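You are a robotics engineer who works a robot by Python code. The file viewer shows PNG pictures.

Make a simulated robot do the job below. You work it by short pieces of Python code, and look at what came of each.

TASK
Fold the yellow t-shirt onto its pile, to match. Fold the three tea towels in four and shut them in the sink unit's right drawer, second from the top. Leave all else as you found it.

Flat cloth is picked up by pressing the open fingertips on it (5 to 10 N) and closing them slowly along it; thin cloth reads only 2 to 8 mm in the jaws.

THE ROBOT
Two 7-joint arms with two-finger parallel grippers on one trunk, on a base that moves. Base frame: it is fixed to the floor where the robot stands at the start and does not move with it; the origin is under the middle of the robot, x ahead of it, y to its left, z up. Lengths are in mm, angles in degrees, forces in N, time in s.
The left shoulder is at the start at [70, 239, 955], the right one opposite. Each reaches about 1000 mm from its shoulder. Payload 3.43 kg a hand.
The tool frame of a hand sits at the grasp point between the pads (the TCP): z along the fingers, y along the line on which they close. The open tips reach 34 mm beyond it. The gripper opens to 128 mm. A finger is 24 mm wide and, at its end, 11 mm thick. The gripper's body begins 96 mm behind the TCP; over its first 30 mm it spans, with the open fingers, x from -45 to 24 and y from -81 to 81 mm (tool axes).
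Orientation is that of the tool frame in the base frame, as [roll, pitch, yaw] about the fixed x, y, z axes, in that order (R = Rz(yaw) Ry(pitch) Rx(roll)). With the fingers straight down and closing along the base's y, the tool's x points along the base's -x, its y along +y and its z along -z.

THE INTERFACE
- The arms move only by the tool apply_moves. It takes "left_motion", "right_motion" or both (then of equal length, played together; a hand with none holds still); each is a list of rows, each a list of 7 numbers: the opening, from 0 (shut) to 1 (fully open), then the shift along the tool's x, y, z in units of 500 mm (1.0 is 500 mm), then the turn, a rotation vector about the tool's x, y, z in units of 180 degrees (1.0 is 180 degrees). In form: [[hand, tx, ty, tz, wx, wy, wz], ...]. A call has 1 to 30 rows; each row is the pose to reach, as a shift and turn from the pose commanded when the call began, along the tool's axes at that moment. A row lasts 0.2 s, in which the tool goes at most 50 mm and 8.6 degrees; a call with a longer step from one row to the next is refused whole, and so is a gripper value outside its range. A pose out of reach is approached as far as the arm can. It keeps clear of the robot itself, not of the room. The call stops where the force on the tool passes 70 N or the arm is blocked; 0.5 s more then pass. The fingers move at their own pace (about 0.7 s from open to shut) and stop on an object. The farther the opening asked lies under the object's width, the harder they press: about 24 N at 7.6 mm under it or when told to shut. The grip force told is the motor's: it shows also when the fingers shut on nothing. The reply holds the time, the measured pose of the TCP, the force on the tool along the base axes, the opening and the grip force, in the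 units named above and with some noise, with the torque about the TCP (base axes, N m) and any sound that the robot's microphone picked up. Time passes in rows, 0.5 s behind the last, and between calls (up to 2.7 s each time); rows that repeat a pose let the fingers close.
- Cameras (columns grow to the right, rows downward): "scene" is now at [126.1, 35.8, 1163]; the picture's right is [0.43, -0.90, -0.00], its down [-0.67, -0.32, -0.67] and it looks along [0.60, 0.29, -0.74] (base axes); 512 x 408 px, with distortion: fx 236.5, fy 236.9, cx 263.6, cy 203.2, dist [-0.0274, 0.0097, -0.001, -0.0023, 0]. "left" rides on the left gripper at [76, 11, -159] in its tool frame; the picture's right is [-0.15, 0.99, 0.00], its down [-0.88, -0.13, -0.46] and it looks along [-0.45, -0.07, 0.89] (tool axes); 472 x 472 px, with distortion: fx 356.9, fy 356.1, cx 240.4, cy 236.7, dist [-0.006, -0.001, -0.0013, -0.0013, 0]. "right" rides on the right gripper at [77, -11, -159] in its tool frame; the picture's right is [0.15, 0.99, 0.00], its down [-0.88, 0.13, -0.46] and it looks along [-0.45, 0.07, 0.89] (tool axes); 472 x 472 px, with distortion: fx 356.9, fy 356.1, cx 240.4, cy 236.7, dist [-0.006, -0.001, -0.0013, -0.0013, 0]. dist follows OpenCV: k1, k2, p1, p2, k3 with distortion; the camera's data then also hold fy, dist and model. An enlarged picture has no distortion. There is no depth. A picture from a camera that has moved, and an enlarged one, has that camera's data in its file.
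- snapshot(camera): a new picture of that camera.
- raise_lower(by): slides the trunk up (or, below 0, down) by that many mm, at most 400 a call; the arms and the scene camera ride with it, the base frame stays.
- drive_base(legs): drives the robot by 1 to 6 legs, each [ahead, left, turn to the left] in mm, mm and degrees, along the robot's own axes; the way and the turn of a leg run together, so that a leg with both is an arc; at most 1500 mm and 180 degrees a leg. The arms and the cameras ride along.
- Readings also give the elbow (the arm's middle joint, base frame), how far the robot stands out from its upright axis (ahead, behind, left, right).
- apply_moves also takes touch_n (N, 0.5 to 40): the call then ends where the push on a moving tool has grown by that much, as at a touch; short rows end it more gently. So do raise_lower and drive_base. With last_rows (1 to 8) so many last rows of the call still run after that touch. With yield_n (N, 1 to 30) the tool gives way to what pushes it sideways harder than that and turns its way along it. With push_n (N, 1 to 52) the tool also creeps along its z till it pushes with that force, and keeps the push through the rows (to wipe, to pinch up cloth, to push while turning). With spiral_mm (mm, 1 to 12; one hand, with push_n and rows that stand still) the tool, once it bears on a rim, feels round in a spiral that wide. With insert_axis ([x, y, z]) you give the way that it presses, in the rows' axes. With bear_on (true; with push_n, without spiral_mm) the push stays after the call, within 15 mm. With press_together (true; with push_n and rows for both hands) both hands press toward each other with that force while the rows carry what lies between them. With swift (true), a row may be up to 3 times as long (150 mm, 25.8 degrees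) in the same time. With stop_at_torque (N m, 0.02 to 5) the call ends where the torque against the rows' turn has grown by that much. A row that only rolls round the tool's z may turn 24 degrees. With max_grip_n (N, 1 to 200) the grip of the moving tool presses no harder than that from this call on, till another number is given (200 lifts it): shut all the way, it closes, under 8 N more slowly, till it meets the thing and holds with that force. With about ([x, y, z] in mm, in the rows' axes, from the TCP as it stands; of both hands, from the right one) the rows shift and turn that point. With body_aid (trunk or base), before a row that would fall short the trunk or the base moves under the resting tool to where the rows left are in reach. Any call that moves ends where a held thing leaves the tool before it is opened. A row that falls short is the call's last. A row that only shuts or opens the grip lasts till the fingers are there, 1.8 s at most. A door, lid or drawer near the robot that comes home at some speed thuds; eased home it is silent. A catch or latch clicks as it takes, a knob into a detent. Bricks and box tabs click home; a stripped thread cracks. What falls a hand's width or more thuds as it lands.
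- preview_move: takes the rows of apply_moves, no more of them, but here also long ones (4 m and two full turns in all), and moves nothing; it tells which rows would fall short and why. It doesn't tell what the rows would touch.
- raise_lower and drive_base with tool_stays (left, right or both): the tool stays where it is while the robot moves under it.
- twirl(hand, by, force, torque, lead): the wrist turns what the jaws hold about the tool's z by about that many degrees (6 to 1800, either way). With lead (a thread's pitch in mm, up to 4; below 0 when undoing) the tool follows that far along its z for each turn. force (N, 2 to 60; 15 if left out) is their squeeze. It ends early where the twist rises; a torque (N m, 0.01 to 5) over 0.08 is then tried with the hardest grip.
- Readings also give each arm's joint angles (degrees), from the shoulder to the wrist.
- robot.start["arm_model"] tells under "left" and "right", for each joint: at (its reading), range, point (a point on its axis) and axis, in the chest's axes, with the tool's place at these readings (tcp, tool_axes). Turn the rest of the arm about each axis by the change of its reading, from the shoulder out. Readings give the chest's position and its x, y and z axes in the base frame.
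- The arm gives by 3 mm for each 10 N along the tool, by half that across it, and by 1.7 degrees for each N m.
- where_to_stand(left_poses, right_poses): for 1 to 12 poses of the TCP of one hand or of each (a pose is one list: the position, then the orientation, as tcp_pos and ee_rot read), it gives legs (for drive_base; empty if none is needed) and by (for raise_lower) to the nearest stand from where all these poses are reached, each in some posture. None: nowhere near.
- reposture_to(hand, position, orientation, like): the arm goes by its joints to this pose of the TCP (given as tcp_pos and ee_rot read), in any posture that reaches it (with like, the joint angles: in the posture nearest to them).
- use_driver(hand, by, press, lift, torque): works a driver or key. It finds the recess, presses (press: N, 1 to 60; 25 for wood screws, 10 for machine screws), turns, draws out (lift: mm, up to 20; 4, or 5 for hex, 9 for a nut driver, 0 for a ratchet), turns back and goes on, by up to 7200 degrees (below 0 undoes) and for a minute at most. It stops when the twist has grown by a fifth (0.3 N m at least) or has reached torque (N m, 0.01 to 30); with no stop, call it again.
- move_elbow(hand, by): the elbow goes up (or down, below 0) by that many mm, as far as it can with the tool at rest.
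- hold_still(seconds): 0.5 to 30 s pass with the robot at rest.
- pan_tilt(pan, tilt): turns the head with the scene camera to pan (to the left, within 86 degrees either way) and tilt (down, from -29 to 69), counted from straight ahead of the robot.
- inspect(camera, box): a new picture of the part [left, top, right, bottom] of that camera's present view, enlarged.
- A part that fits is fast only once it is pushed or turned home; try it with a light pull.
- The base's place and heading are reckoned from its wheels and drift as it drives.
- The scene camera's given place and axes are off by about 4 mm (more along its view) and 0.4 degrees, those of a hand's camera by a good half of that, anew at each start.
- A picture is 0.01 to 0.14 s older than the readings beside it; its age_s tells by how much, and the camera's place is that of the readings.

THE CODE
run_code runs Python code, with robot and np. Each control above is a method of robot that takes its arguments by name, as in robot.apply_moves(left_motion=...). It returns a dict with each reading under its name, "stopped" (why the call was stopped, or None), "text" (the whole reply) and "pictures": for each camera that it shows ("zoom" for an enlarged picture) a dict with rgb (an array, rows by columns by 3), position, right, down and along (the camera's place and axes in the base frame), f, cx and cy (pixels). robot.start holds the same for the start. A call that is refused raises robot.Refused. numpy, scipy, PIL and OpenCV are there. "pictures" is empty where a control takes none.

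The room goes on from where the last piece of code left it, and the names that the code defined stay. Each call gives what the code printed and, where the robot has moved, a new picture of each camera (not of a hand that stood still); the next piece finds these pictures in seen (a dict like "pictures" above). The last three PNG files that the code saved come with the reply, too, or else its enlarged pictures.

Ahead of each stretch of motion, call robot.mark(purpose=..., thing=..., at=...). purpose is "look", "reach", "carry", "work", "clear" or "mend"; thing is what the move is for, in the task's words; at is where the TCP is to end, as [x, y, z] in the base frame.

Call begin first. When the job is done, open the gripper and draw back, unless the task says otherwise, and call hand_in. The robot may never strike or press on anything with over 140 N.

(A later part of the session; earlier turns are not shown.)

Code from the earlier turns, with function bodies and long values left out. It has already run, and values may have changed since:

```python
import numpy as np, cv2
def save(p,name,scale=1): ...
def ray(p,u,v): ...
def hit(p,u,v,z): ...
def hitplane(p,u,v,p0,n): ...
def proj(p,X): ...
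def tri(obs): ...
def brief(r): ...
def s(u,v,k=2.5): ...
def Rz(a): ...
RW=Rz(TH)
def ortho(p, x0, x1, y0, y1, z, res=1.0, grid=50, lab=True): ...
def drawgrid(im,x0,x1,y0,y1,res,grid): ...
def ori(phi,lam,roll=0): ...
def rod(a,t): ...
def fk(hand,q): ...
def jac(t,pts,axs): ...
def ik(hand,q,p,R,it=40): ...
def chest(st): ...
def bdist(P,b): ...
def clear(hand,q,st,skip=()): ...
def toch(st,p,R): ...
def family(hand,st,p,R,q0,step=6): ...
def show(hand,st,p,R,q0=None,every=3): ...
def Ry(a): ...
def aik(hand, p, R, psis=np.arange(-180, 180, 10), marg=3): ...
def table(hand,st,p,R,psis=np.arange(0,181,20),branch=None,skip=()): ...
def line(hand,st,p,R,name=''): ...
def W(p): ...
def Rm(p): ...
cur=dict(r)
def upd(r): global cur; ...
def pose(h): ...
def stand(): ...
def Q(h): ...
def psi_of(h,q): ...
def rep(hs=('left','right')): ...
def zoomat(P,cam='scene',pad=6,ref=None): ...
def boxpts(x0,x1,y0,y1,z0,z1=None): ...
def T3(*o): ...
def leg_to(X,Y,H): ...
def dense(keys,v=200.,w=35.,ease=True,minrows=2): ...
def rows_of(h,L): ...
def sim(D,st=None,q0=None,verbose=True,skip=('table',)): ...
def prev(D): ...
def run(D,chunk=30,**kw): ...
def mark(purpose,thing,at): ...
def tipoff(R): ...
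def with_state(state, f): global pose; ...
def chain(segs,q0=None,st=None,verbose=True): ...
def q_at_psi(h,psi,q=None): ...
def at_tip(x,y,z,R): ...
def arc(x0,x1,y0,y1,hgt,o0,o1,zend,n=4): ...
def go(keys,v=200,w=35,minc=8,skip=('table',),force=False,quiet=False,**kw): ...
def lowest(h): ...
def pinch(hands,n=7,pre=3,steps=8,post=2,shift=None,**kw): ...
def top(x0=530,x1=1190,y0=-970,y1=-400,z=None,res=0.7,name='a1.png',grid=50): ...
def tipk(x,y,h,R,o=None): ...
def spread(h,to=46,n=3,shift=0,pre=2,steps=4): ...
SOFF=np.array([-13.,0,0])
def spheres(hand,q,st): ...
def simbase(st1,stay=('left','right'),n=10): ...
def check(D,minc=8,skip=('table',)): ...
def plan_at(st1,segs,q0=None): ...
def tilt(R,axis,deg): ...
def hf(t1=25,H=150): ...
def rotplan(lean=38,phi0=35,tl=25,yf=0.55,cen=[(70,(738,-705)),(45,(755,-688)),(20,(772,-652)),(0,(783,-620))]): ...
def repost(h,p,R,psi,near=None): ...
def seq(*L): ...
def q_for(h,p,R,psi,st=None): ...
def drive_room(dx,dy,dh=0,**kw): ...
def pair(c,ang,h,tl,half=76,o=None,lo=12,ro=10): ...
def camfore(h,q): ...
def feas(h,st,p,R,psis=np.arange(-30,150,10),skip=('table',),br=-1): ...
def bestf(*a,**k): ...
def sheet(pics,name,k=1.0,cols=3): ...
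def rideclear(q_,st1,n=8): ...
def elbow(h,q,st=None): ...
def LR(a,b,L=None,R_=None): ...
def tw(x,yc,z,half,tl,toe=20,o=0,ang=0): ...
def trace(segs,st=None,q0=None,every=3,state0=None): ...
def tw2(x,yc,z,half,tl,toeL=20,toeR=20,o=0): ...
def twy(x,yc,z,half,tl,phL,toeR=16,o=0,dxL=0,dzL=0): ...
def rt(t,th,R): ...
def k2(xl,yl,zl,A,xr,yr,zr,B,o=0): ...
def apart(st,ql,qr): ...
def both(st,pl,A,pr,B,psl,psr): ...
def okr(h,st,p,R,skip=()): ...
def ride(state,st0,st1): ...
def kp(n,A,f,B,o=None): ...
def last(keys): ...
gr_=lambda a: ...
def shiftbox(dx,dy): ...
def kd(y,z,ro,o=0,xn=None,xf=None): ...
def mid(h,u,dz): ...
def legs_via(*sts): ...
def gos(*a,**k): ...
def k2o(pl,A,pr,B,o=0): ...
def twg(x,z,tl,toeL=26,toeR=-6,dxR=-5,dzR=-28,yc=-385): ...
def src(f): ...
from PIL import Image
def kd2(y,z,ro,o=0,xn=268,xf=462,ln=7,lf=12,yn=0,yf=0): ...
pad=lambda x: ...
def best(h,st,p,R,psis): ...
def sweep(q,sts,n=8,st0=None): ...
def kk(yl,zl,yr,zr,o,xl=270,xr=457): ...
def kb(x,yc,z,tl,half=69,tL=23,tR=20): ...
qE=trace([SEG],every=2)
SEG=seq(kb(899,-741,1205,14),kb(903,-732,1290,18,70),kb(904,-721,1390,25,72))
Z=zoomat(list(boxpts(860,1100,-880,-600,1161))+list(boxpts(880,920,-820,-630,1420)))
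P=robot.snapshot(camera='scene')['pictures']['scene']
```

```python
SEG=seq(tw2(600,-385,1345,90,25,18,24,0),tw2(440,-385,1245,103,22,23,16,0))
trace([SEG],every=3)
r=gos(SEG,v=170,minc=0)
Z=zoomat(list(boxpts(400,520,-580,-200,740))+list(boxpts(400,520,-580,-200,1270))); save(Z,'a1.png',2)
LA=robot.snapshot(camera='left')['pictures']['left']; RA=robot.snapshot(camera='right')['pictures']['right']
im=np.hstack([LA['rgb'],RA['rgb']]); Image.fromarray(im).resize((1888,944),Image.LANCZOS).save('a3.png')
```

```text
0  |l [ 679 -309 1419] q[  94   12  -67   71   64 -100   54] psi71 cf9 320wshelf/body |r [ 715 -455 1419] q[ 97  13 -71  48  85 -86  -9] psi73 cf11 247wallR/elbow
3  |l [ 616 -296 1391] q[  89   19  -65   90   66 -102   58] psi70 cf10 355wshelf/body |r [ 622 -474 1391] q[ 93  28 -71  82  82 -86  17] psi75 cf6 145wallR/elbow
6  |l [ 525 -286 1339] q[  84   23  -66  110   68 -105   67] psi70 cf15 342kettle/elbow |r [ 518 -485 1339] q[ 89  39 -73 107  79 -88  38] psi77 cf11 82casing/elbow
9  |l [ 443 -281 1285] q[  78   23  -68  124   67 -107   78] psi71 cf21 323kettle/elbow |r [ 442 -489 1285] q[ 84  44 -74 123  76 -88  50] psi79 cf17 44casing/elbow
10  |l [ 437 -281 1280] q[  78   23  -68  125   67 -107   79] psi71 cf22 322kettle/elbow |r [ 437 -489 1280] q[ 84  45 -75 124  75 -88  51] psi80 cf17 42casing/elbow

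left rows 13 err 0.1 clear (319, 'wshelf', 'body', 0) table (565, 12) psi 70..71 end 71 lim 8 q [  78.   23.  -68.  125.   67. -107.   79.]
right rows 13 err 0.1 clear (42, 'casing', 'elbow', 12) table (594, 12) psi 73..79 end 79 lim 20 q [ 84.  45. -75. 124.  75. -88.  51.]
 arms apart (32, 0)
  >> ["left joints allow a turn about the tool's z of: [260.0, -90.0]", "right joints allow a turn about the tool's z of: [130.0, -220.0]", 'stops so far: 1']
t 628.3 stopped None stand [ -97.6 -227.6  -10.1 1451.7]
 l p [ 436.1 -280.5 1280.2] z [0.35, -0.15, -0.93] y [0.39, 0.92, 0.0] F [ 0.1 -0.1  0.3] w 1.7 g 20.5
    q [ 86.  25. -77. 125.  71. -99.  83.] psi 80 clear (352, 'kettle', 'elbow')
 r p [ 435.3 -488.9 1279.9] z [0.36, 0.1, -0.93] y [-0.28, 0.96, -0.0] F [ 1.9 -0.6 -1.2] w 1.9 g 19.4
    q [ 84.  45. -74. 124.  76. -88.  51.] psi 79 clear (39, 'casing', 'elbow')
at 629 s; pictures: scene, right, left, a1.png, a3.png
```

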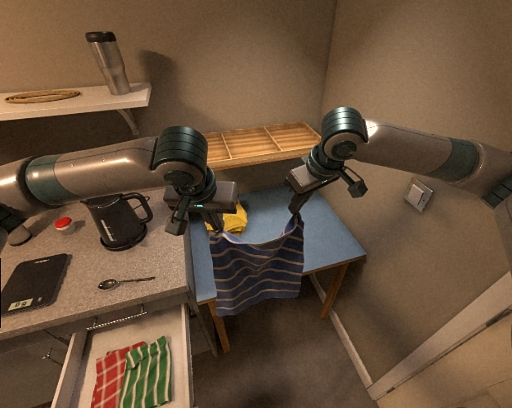

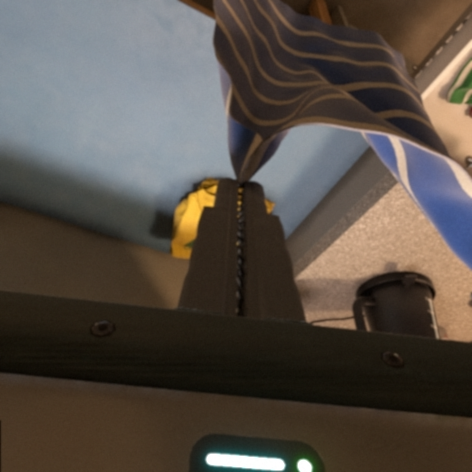

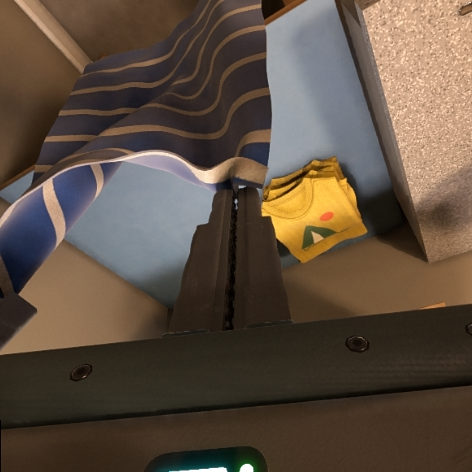

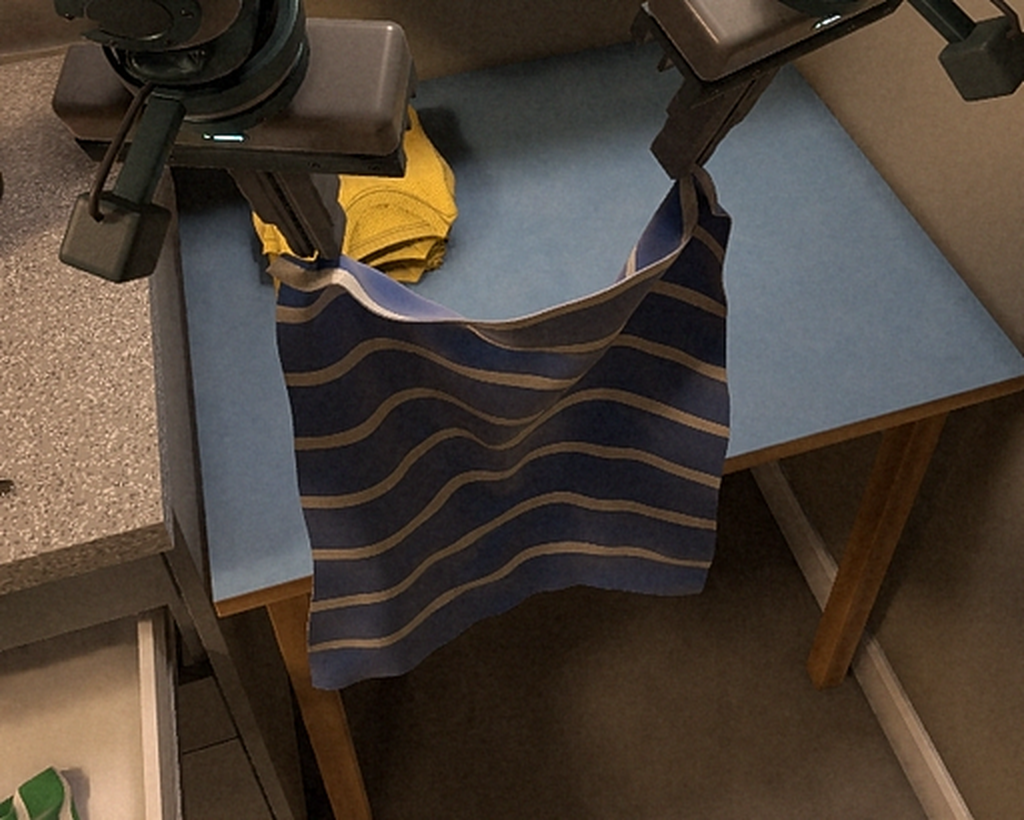

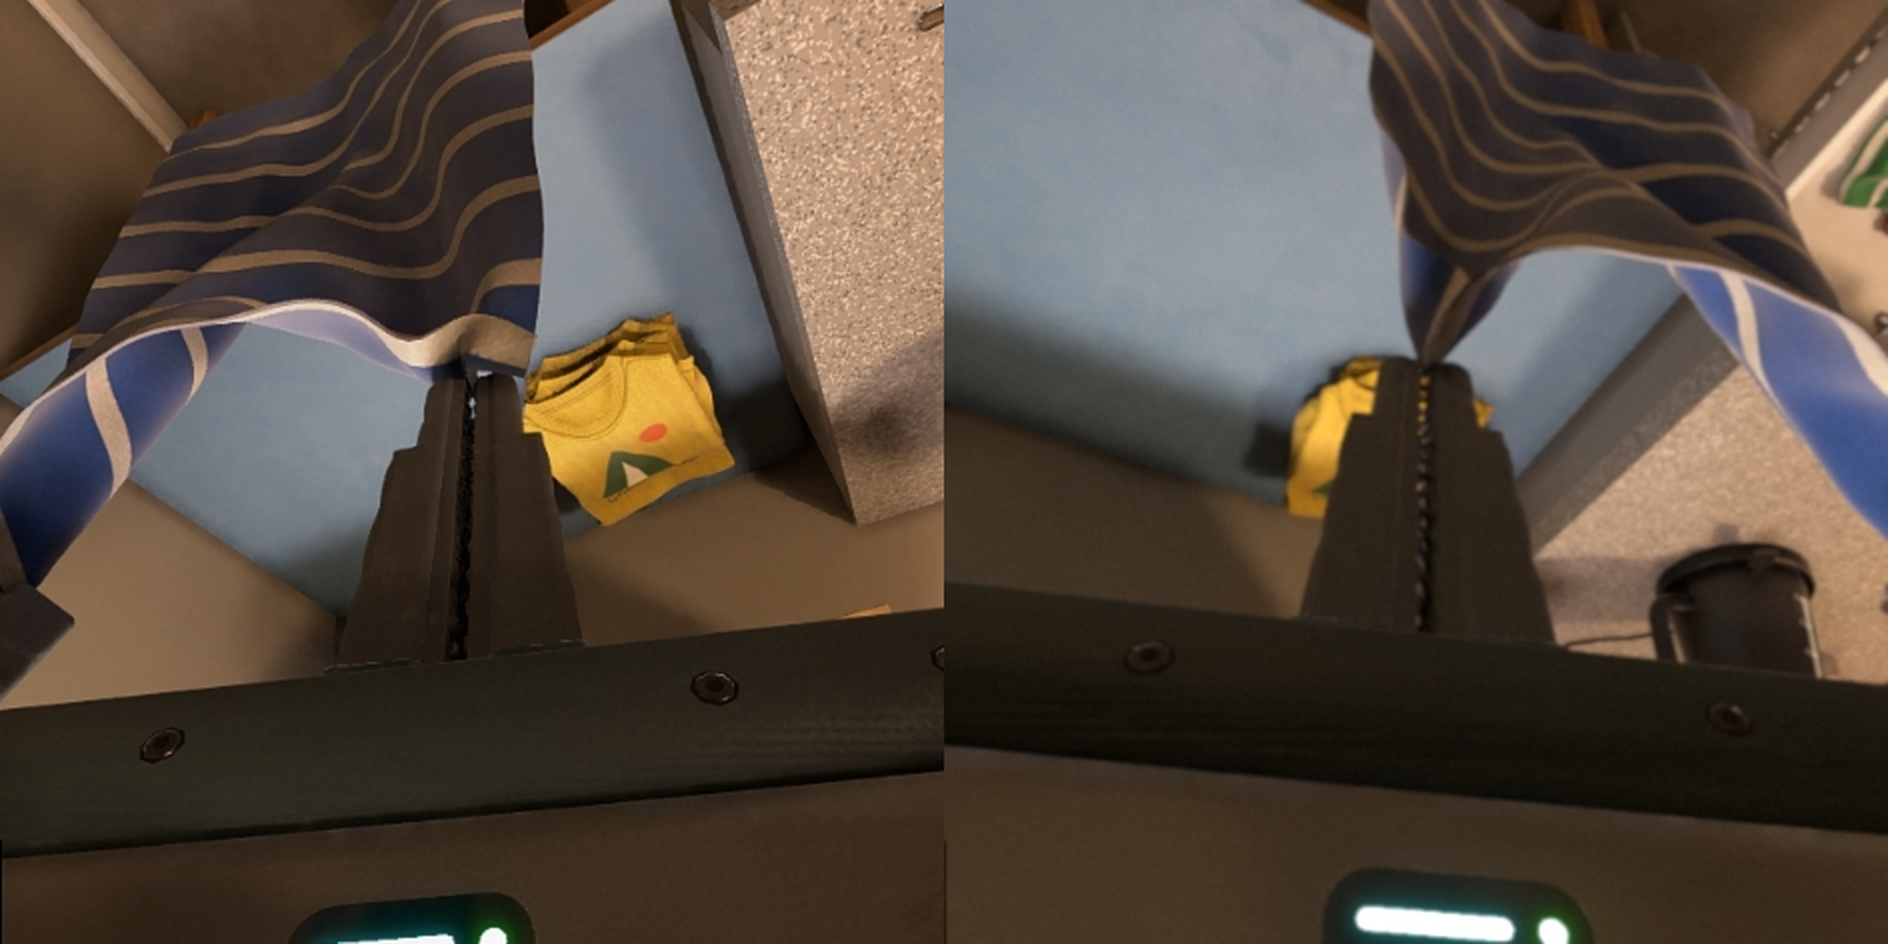

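```python
Zs=Z
def ZT3(zuv,cam,uv): return T3((Zs,zuv[0]/2,zuv[1]/2),(cam,uv[0]/2,uv[1]/2))
print('left edge stripes')
for a,b in [((277,316),(538,272)),((286,380),(540,183)),((296,443),(533,108)),((302,501),(530,55)),((311,554),(523,12))]: print(ZT3(a,LA,b))
print('right edge stripes')
for a,b in [((727,314),(70,345)),((728,380),(95,283)),((729,435),(120,232)),((724,484),(143,194)),((717,526),(163,160))]: print(ZT3(a,LA,b))
print('BL',T3((Zs,314/2,688/2),(RA,(1705-944)/2,68/2)),'BR',ZT3((702,594),LA,(187,130)))
print('top mid',ZT3((480,324),LA,(245,313)))
ZR=robot.inspect(camera='right',box=[170,60,330,220])['pictures']['zoom']; Z2=zoomat(list(boxpts(410,500,-540,-440,1190))+list(boxpts(410,500,-540,-440,1270)))
save(ZR,'a1.png',1.5); save(Z2,'a2.png',1.5)
```

```text
left edge stripes
([433.2, -256.0, 1223.2], [0.3, 0.3])
([443.1, -252.7, 1158.9], [0.6, 0.6])
([444.8, -249.5, 1097.5], [1.2, 1.2])
([450.3, -245.5, 1029.7], [0.5, 0.5])
([453.7, -243.3, 961.3], [0.2, 0.2])
right edge stripes
([431.3, -516.4, 1106.2], [17.0, 17.0])
([429.4, -523.5, 1042.7], [14.4, 14.4])
([431.1, -532.6, 975.1], [13.8, 13.8])
([434.1, -538.5, 909.9], [11.3, 11.3])
([435.9, -540.7, 849.3], [10.0, 10.0])
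BL ([469.8, -230.3, 696.8], [21.5, 21.5]) BR ([441.1, -546.6, 750.7], [2.1, 2.1])
top mid ([413.9, -356.1, 1196.1], [3.9, 3.9])
at 632 s; pictures: a1.png, a2.png
```

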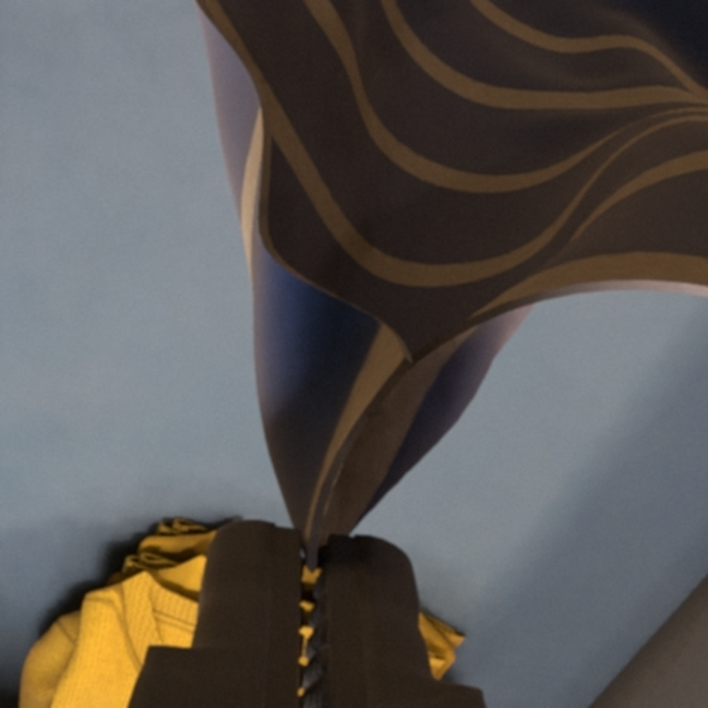

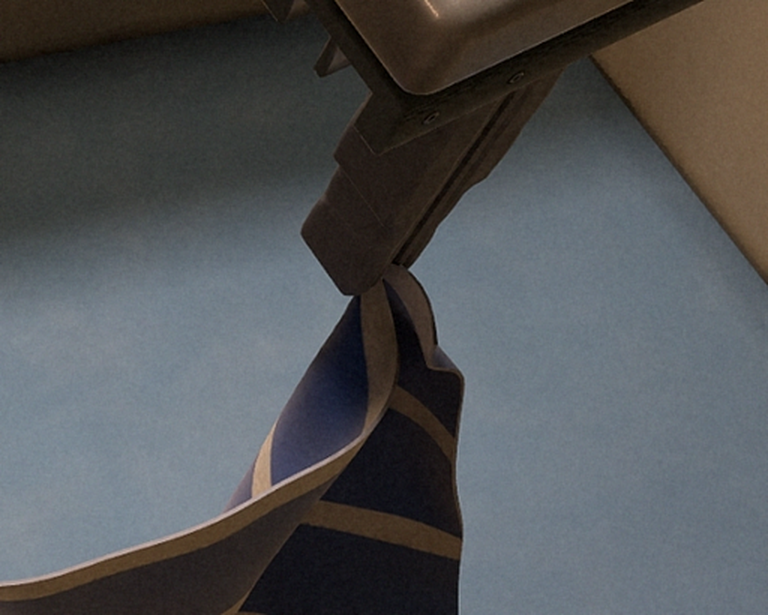

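```python
Zc=dict(Zs); Zc['position']=np.array(Zs['position'])+RW@SOFF
def pl(u,v,X=440): return Rm(hitplane(Zc,u/2,v/2,W([X,0,0]),RW@np.array([1,0,0.]))).round()
print('tips',pl(330,262),pl(690,175))
print('L',[pl(*p)[1:].tolist() for p in [(272,260),(277,316),(286,380),(296,443),(302,501),(311,554),(312,605),(311,648),(314,688)]])
print('R',[pl(*p)[1:].tolist() for p in [(728,215),(725,255),(727,314),(728,380),(729,435),(724,484),(717,526),(711,567),(702,594)]])
print(ZT3((727,314),LA,(95,283)),ZT3((728,380),LA,(70,345)),ZT3((729,435),LA,(95,283)),ZT3((724,484),LA,(120,232)),ZT3((717,526),LA,(143,194)),ZT3((711,567),LA,(163,160)))
```

```text
tips [ 440. -288. 1233.] [ 440. -493. 1236.]
L [[-260.0, 1244.0], [-256.0, 1201.0], [-253.0, 1147.0], [-250.0, 1087.0], [-246.0, 1026.0], [-243.0, 963.0], [-236.0, 897.0], [-227.0, 838.0], [-222.0, 775.0]]
R [[-521.0, 1195.0], [-524.0, 1160.0], [-532.0, 1101.0], [-542.0, 1028.0], [-551.0, 958.0], [-555.0, 892.0], [-556.0, 830.0], [-558.0, 764.0], [-554.0, 720.0]]
([425.7, -503.7, 1095.6], [33.8, 33.8]) ([425.0, -523.0, 1076.1], [3.2, 3.2]) ([425.6, -532.3, 1009.9], [2.9, 2.9]) ([426.8, -537.0, 945.3], [2.8, 2.8]) ([429.8, -540.5, 883.4], [3.8, 3.8]) ([432.9, -544.9, 816.5], [5.0, 5.0])
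at 632 s; pictures: none, as the robot has not moved
```

```python
HB=114; YC=-388
def tb(x,z,tl,toeL=23,toeR=10,dzL=-28,dxL=0,yc=None,hw=None,o=0,dxR=0):
    yc=YC if yc is None else yc; hw=hw or HB
    A=ori(-toeL,tl); B=ori(toeR,tl)
    return {'left':(at_tip(x+dxL,yc+hw,z+dzL,A),A,o),'right':(at_tip(x+dxR,yc-hw,z,B),B,o)}
S1=seq(tb(445,1190,21,hw=110,dzL=-18,yc=-385),tb(455,1125,20,yc=-385))
q1=trace([S1],every=3)
STL=(10,-232,-10,1455)
sweep(q1,[STL],n=4)
s1=ride({h:v[-1] for h,v in S1.items()},stand(),STL)
S2=seq(tb(650,1120,20),tb(720,1072,20),tb(762,1042,20))
q2=trace([S2,seq(tb(792,1036,20))],st=STL,q0=q1,state0=s1,every=3)
```

```text
0  |l [ 436 -280 1274] q[ 85  25 -78 124  70 -98  82] psi80 cf28 348kettle/elbow |r [ 436 -490 1276] q[ 84  45 -75 123  75 -88  51] psi79 cf17 41casing/elbow
3  |l [ 445 -273 1189] q[ 78  27 -83 123  61 -93  80] psi81 cf29 325kettle/elbow |r [ 444 -497 1210] q[ 78  44 -78 122  67 -86  56] psi81 cf22 45casing/elbow
6  |l [ 453 -270 1132] q[ 73  28 -87 120  56 -89  78] psi82 cf30 317kettle/elbow |r [ 453 -499 1160] q[ 74  44 -81 118  63 -82  54] psi82 cf24 48casing/elbow

[ -71. -229.  -10. 1453.] [(294, 'kettle', 'elbow'), (55, 'casing', 'elbow')] drawer 301
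[ -44. -230.  -10. 1453.] [(271, 'kettle', 'elbow'), (59, 'wallR', 'elbow')] drawer 277
[ -17. -231.  -10. 1454.] [(249, 'kettle', 'elbow'), (58, 'wallR', 'elbow')] drawer 253
[  10. -232.  -10. 1455.] [(228, 'kettle', 'elbow'), (57, 'wallR', 'elbow')] drawer 230
0  |l [ 567 -274 1136] q[ 73  28 -86 119  56 -89  77] psi82 cf30 228kettle/elbow |r [ 567 -503 1164] q[ 74  43 -81 117  63 -82  53] psi82 cf24 59wallR/elbow
3  |l [ 654 -273 1126] q[ 74  28 -86 104  58 -81  64] psi83 cf29 203shelf/body |r [ 654 -502 1154] q[ 75  36 -81 100  65 -78  44] psi81 cf23 97wallR/elbow
6  |l [ 739 -273 1065] q[ 71  23 -87  83  58 -71  51] psi83 cf30 108shelf/body |r [ 739 -502 1093] q[ 72  27 -82  77  64 -70  32] psi81 cf26 126shelf/body
8  |l [ 760 -273 1049] q[ 71  22 -87  77  59 -68  47] psi83 cf30 87shelf/body |r [ 760 -502 1077] q[ 72  24 -82  70  65 -68  28] psi81 cf27 102shelf/body

0  |l [ 775 -273 1046] q[ 71  20 -86  73  60 -67  44] psi83 cf30 72shelf/body |r [ 775 -502 1074] q[ 72  21 -81  65  66 -67  25] psi80 cf27 86shelf/body
1  |l [ 790 -273 1043] q[ 71  19 -86  69  61 -66  41] psi83 cf30 57shelf/body |r [ 790 -502 1071] q[ 72  19 -81  60  67 -66  22] psi80 cf28 71shelf/body
at 632 s; pictures: none, as the robot has not moved
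```

```python
mark('work','blue tea towel',(455,-385,1145))
r=gos(S1,v=120,minc=0)
Z=zoomat(list(boxpts(400,520,-580,-200,620))+list(boxpts(400,520,-580,-200,1160))); save(Z,'a1.png',2)
LA=robot.snapshot(camera='left')['pictures']['left']; RA=robot.snapshot(camera='right')['pictures']['right']
im=np.hstack([LA['rgb'],RA['rgb']]); Image.fromarray(im).resize((1888,944),Image.LANCZOS).save('a3.png')
```

```text
left rows 9 err 0.1 clear (317, 'kettle', 'elbow', 7) table (445, 8) psi 80..82 end 82 lim 16 q [ 73.  28. -87. 120.  56. -89.  78.]
right rows 9 err 0.1 clear (41, 'casing', 'elbow', 0) table (476, 8) psi 79..82 end 82 lim 21 q [ 74.  44. -81. 118.  63. -82.  54.]
 arms apart (84, 0)
  >> ["left joints allow a turn about the tool's z of: [280.0, -120.0]", "right joints allow a turn about the tool's z of: [140.0, -250.0]", 'stops so far: 1']
t 634.0 stopped None stand [ -97.4 -227.5  -10.1 1455.3]
 l p [ 452.4 -270.3 1132.8] z [0.31, -0.13, -0.94] y [0.39, 0.92, 0.0] F [-0.5  0.   0.6] w 1.7 g 20.3
    q [ 73.  28. -86. 120.  55. -90.  78.] psi 81 clear (318, 'kettle', 'elbow')
 r p [ 452.7 -500.  1160.2] z [0.34, 0.06, -0.94] y [-0.17, 0.99, 0.0] F [ 2.  -1.1 -1.1] w 1.9 g 20.0
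    q [ 73.  44. -80. 119.  62. -82.  54.] psi 82 clear (45, 'casing', 'elbow')
at 635 s; pictures: scene, right, left, a1.png, a3.png
```

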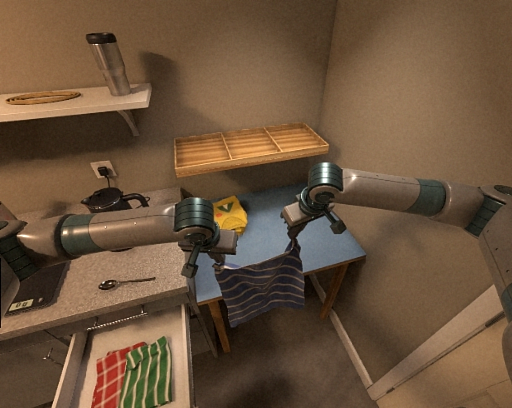

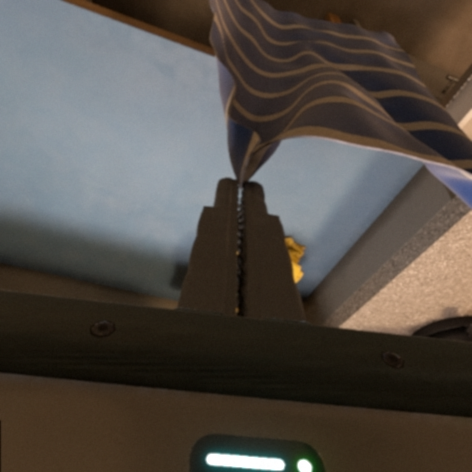

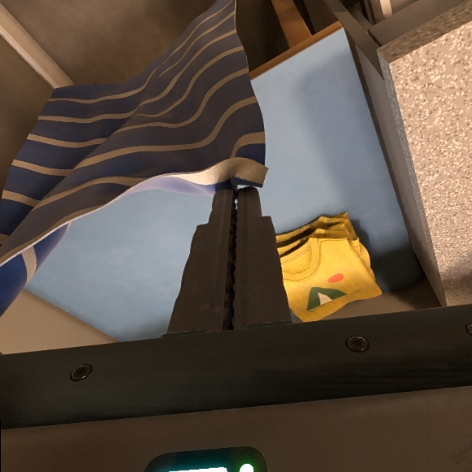

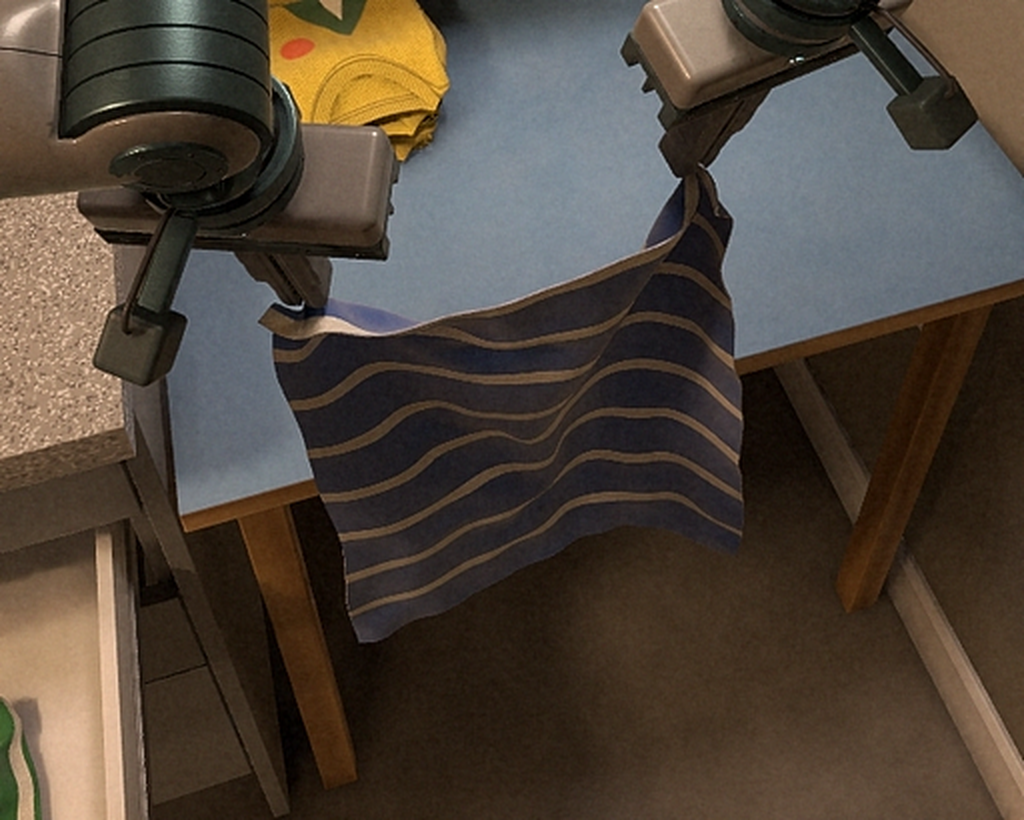

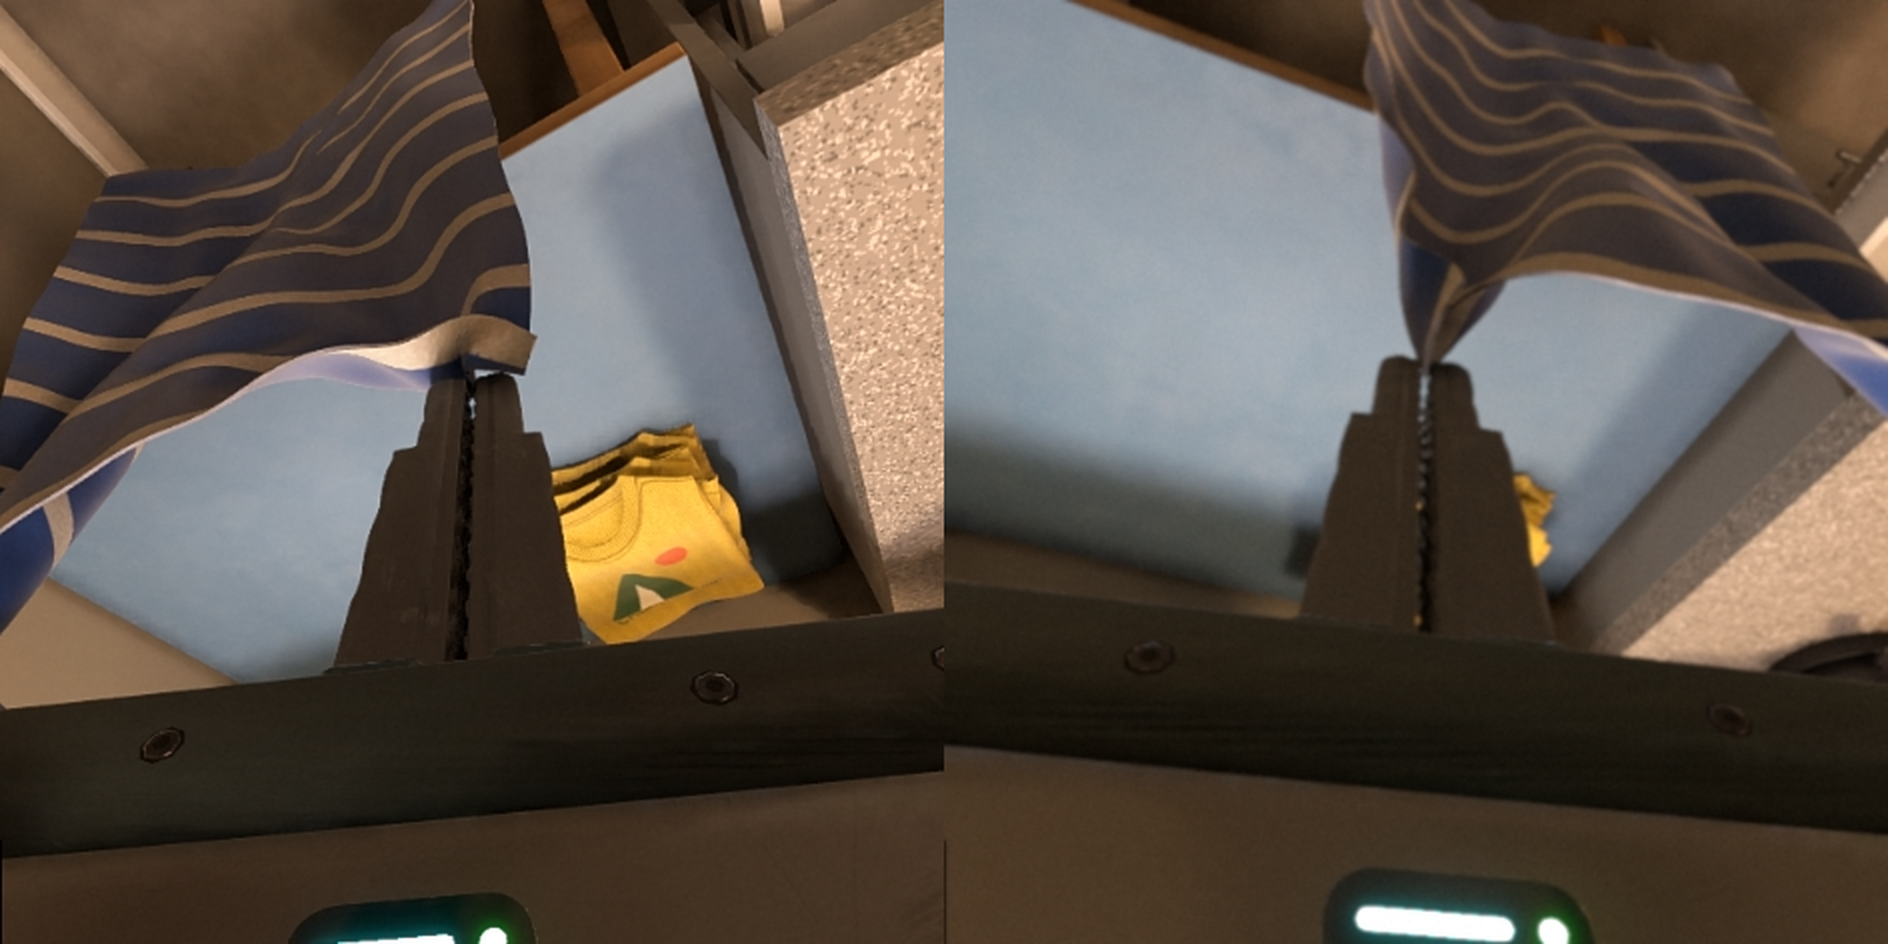

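```python
mark('work','blue tea towel',(762,-388,1063))
r=upd(robot.drive_base(legs=[leg_to(4,-232,-10)])); rep()
HB=117
r=gos(seq(tb(650,1120,20),tb(720,1072,20),tb(758,1044,20)),v=110,minc=0)
Z=top(440,860,-640,-180,res=0.5,name='a1.png',grid=20)
Z=zoomat(list(boxpts(480,820,-600,-200,740))+list(boxpts(700,800,-560,-220,1080))); save(Z,'a2.png',2)
```

```text
t 637.6 stopped None stand [   9.  -235.   -10.2 1455.3]
 l p [ 559.2 -278.4 1132.6] z [0.31, -0.13, -0.94] y [0.39, 0.92, 0.0] F [-0.2 -0.2  0.4] w 1.7 g 20.7
    q [ 73.  28. -86. 120.  55. -90.  78.] psi 81 clear (227, 'kettle', 'elbow')
 r p [ 559.4 -507.7 1161. ] z [0.33, 0.05, -0.94] y [-0.17, 0.99, -0.0] F [ 1.2 -1.1 -0.6] w 1.9 g 20.6
    q [ 74.  44. -80. 119.  62. -83.  54.] psi 82 clear (52, 'wallR', 'elbow')
left rows 13 err 0.1 clear (91, 'shelf', 'body', 12) table (355, 12) psi 81..83 end 83 lim 25 q [ 71.  23. -86.  79.  59. -69.  47.]
right rows 13 err 0.1 clear (56, 'wallR', 'elbow', 0) table (383, 12) psi 80..82 end 80 lim 27 q [ 72.  24. -81.  71.  65. -68.  28.]
 arms apart (102, 0)
  >> ["left joints allow a turn about the tool's z of: [230.0, -180.0]", "right joints allow a turn about the tool's z of: [190.0, -200.0]", 'stops so far: 1']
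t 641.3 stopped None stand [  10.9 -234.8  -10.2 1455.4]
 l p [ 756.7 -269.9 1051.3] z [0.31, -0.13, -0.94] y [0.39, 0.92, 0.0] F [-1.   0.   0.2] w 1.7 g 20.7
    q [ 70.  23. -85.  80.  58. -70.  48.] psi 82 clear (91, 'shelf', 'body')
 r p [ 756.4 -504.8 1079.1] z [0.34, 0.06, -0.94] y [-0.17, 0.98, 0.0] F [ 0.3 -1.4 -0.9] w 1.9 g 20.0
    q [ 72.  24. -80.  72.  64. -69.  29.] psi 79 clear (108, 'shelf', 'body')
at 641 s; pictures: scene, right, left, a1.png, a2.png
```

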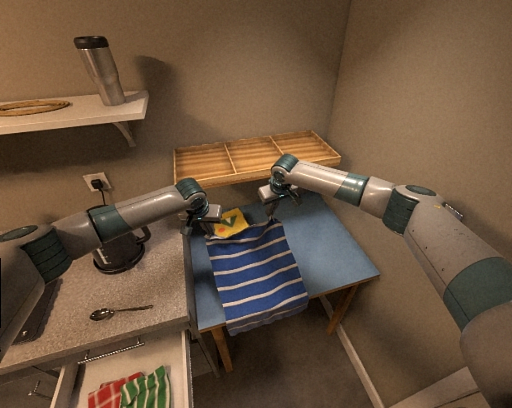

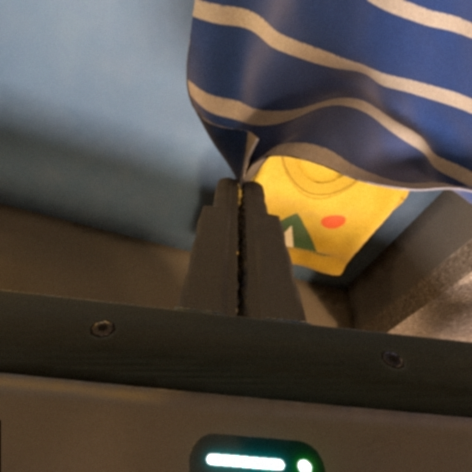

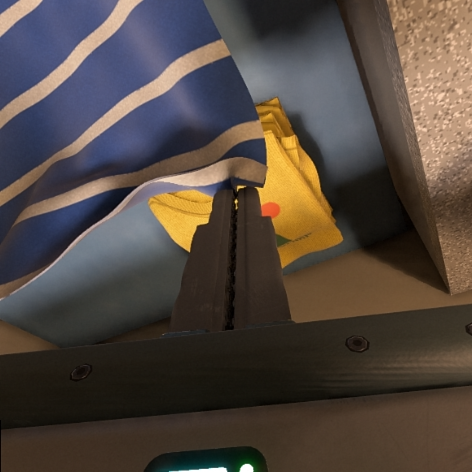

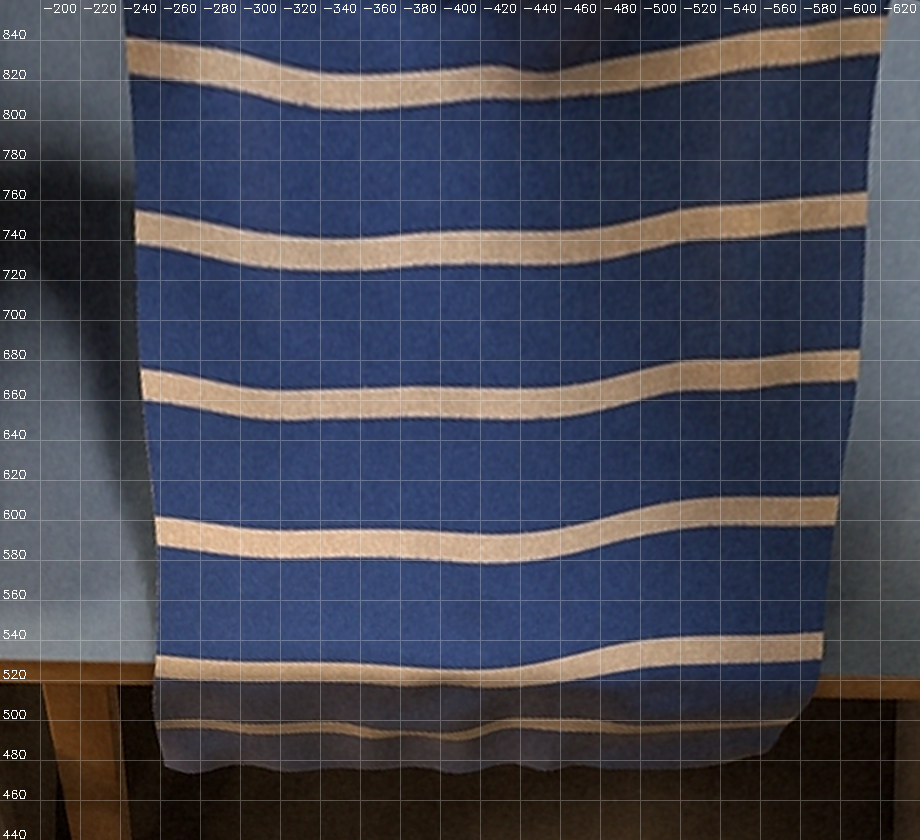

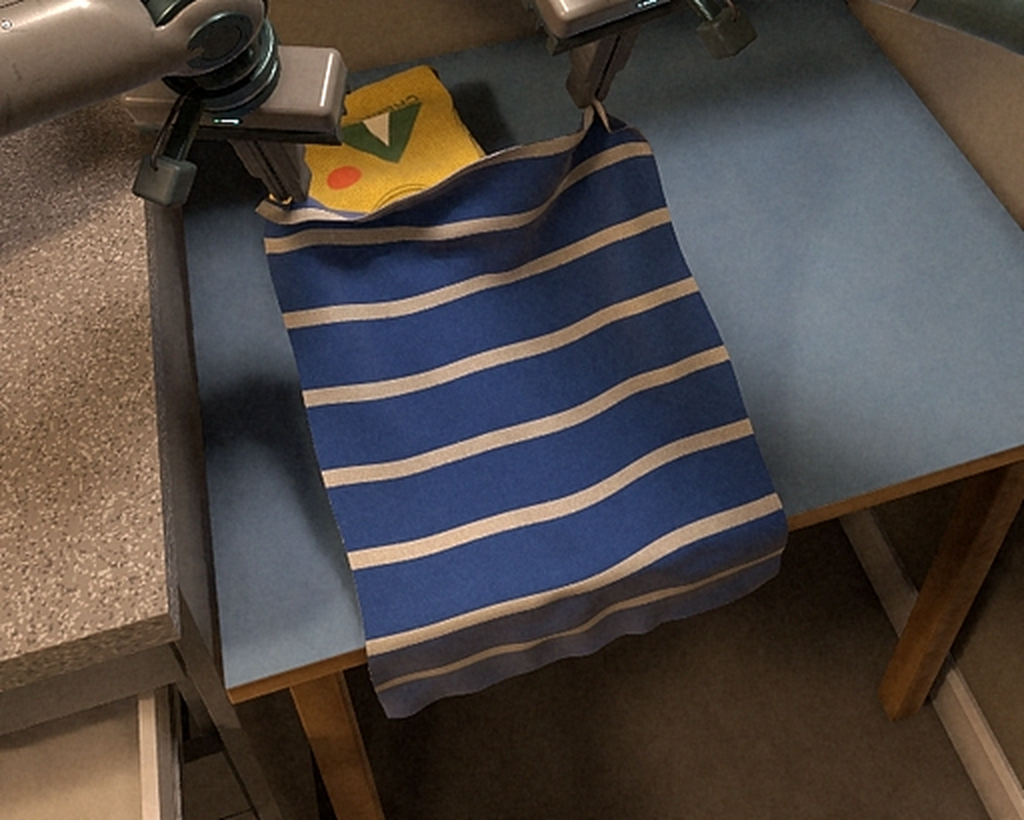

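```python
Z=zoomat(list(boxpts(480,820,-600,-200,740))+list(boxpts(700,800,-560,-220,1080))); save(Z,'a2.png',2)
Zc=dict(Z); Zc['position']=np.array(Z['position'])+RW@SOFF
print(cur['time'])
def plY(u,v,Y): return Rm(hitplane(Zc,u/2,v/2,W([0,Y,0]),RW@np.array([0,1,0.]))).round()
for Y in (-575,-585):
  print([plY(*p,Y)[[0,2]].tolist() for p in [(650,148),(668,214),(695,284),(727,352),(751,426),(779,502),(784,551),(779,573)]])
```

```text
641.3
[[795.0, 935.0], [748.0, 900.0], [686.0, 880.0], [621.0, 873.0], [570.0, 845.0], [516.0, 825.0], [497.0, 785.0], [496.0, 751.0]]
[[817.0, 910.0], [769.0, 874.0], [705.0, 854.0], [637.0, 847.0], [585.0, 818.0], [529.0, 797.0], [509.0, 756.0], [508.0, 721.0]]
at 641 s; pictures: a2.png
```

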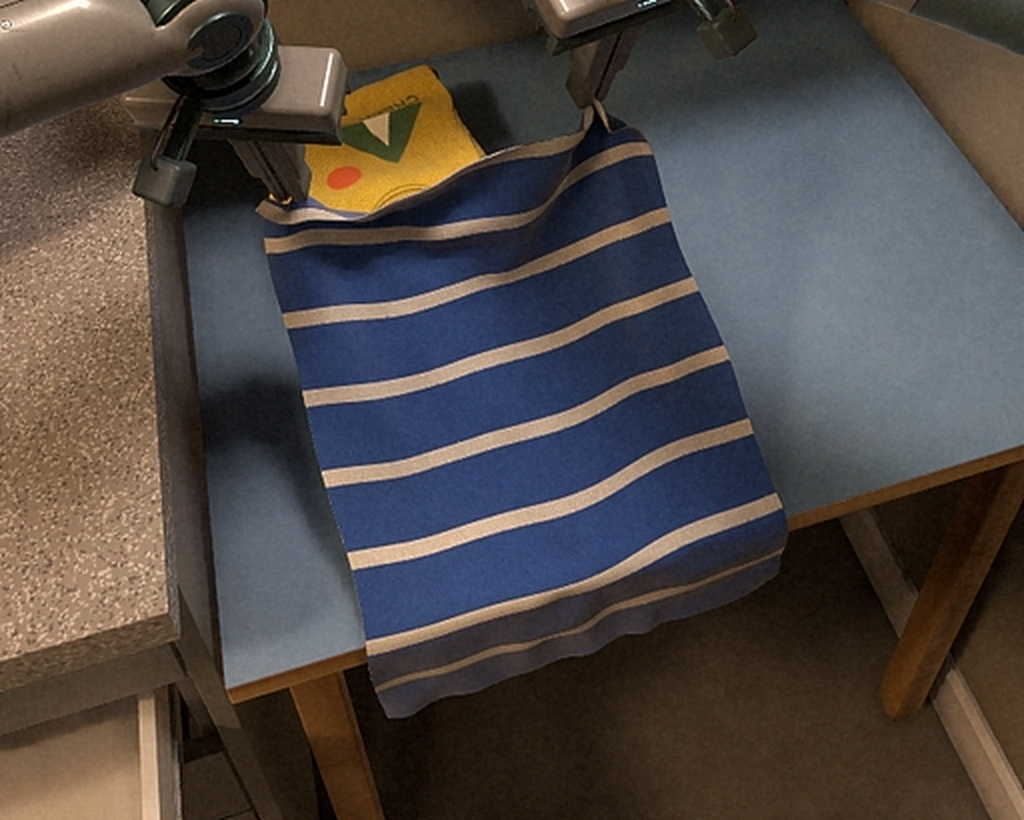

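```python
r=gos(seq(tb(780,1042,20)),v=60,minc=0,quiet=True)
Z=top(440,860,-640,-180,res=0.5,name='a1.png',grid=20)
Z=zoomat(list(boxpts(480,820,-600,-200,740))+list(boxpts(700,800,-560,-220,1080))); save(Z,'a2.png',2)
```

```text
>> ["left joints allow a turn about the tool's z of: [220.0, -180.0]", "right joints allow a turn about the tool's z of: [200.0, -200.0]", 'stops so far: 1']
at 643 s; pictures: scene, right, left, a1.png, a2.png
```

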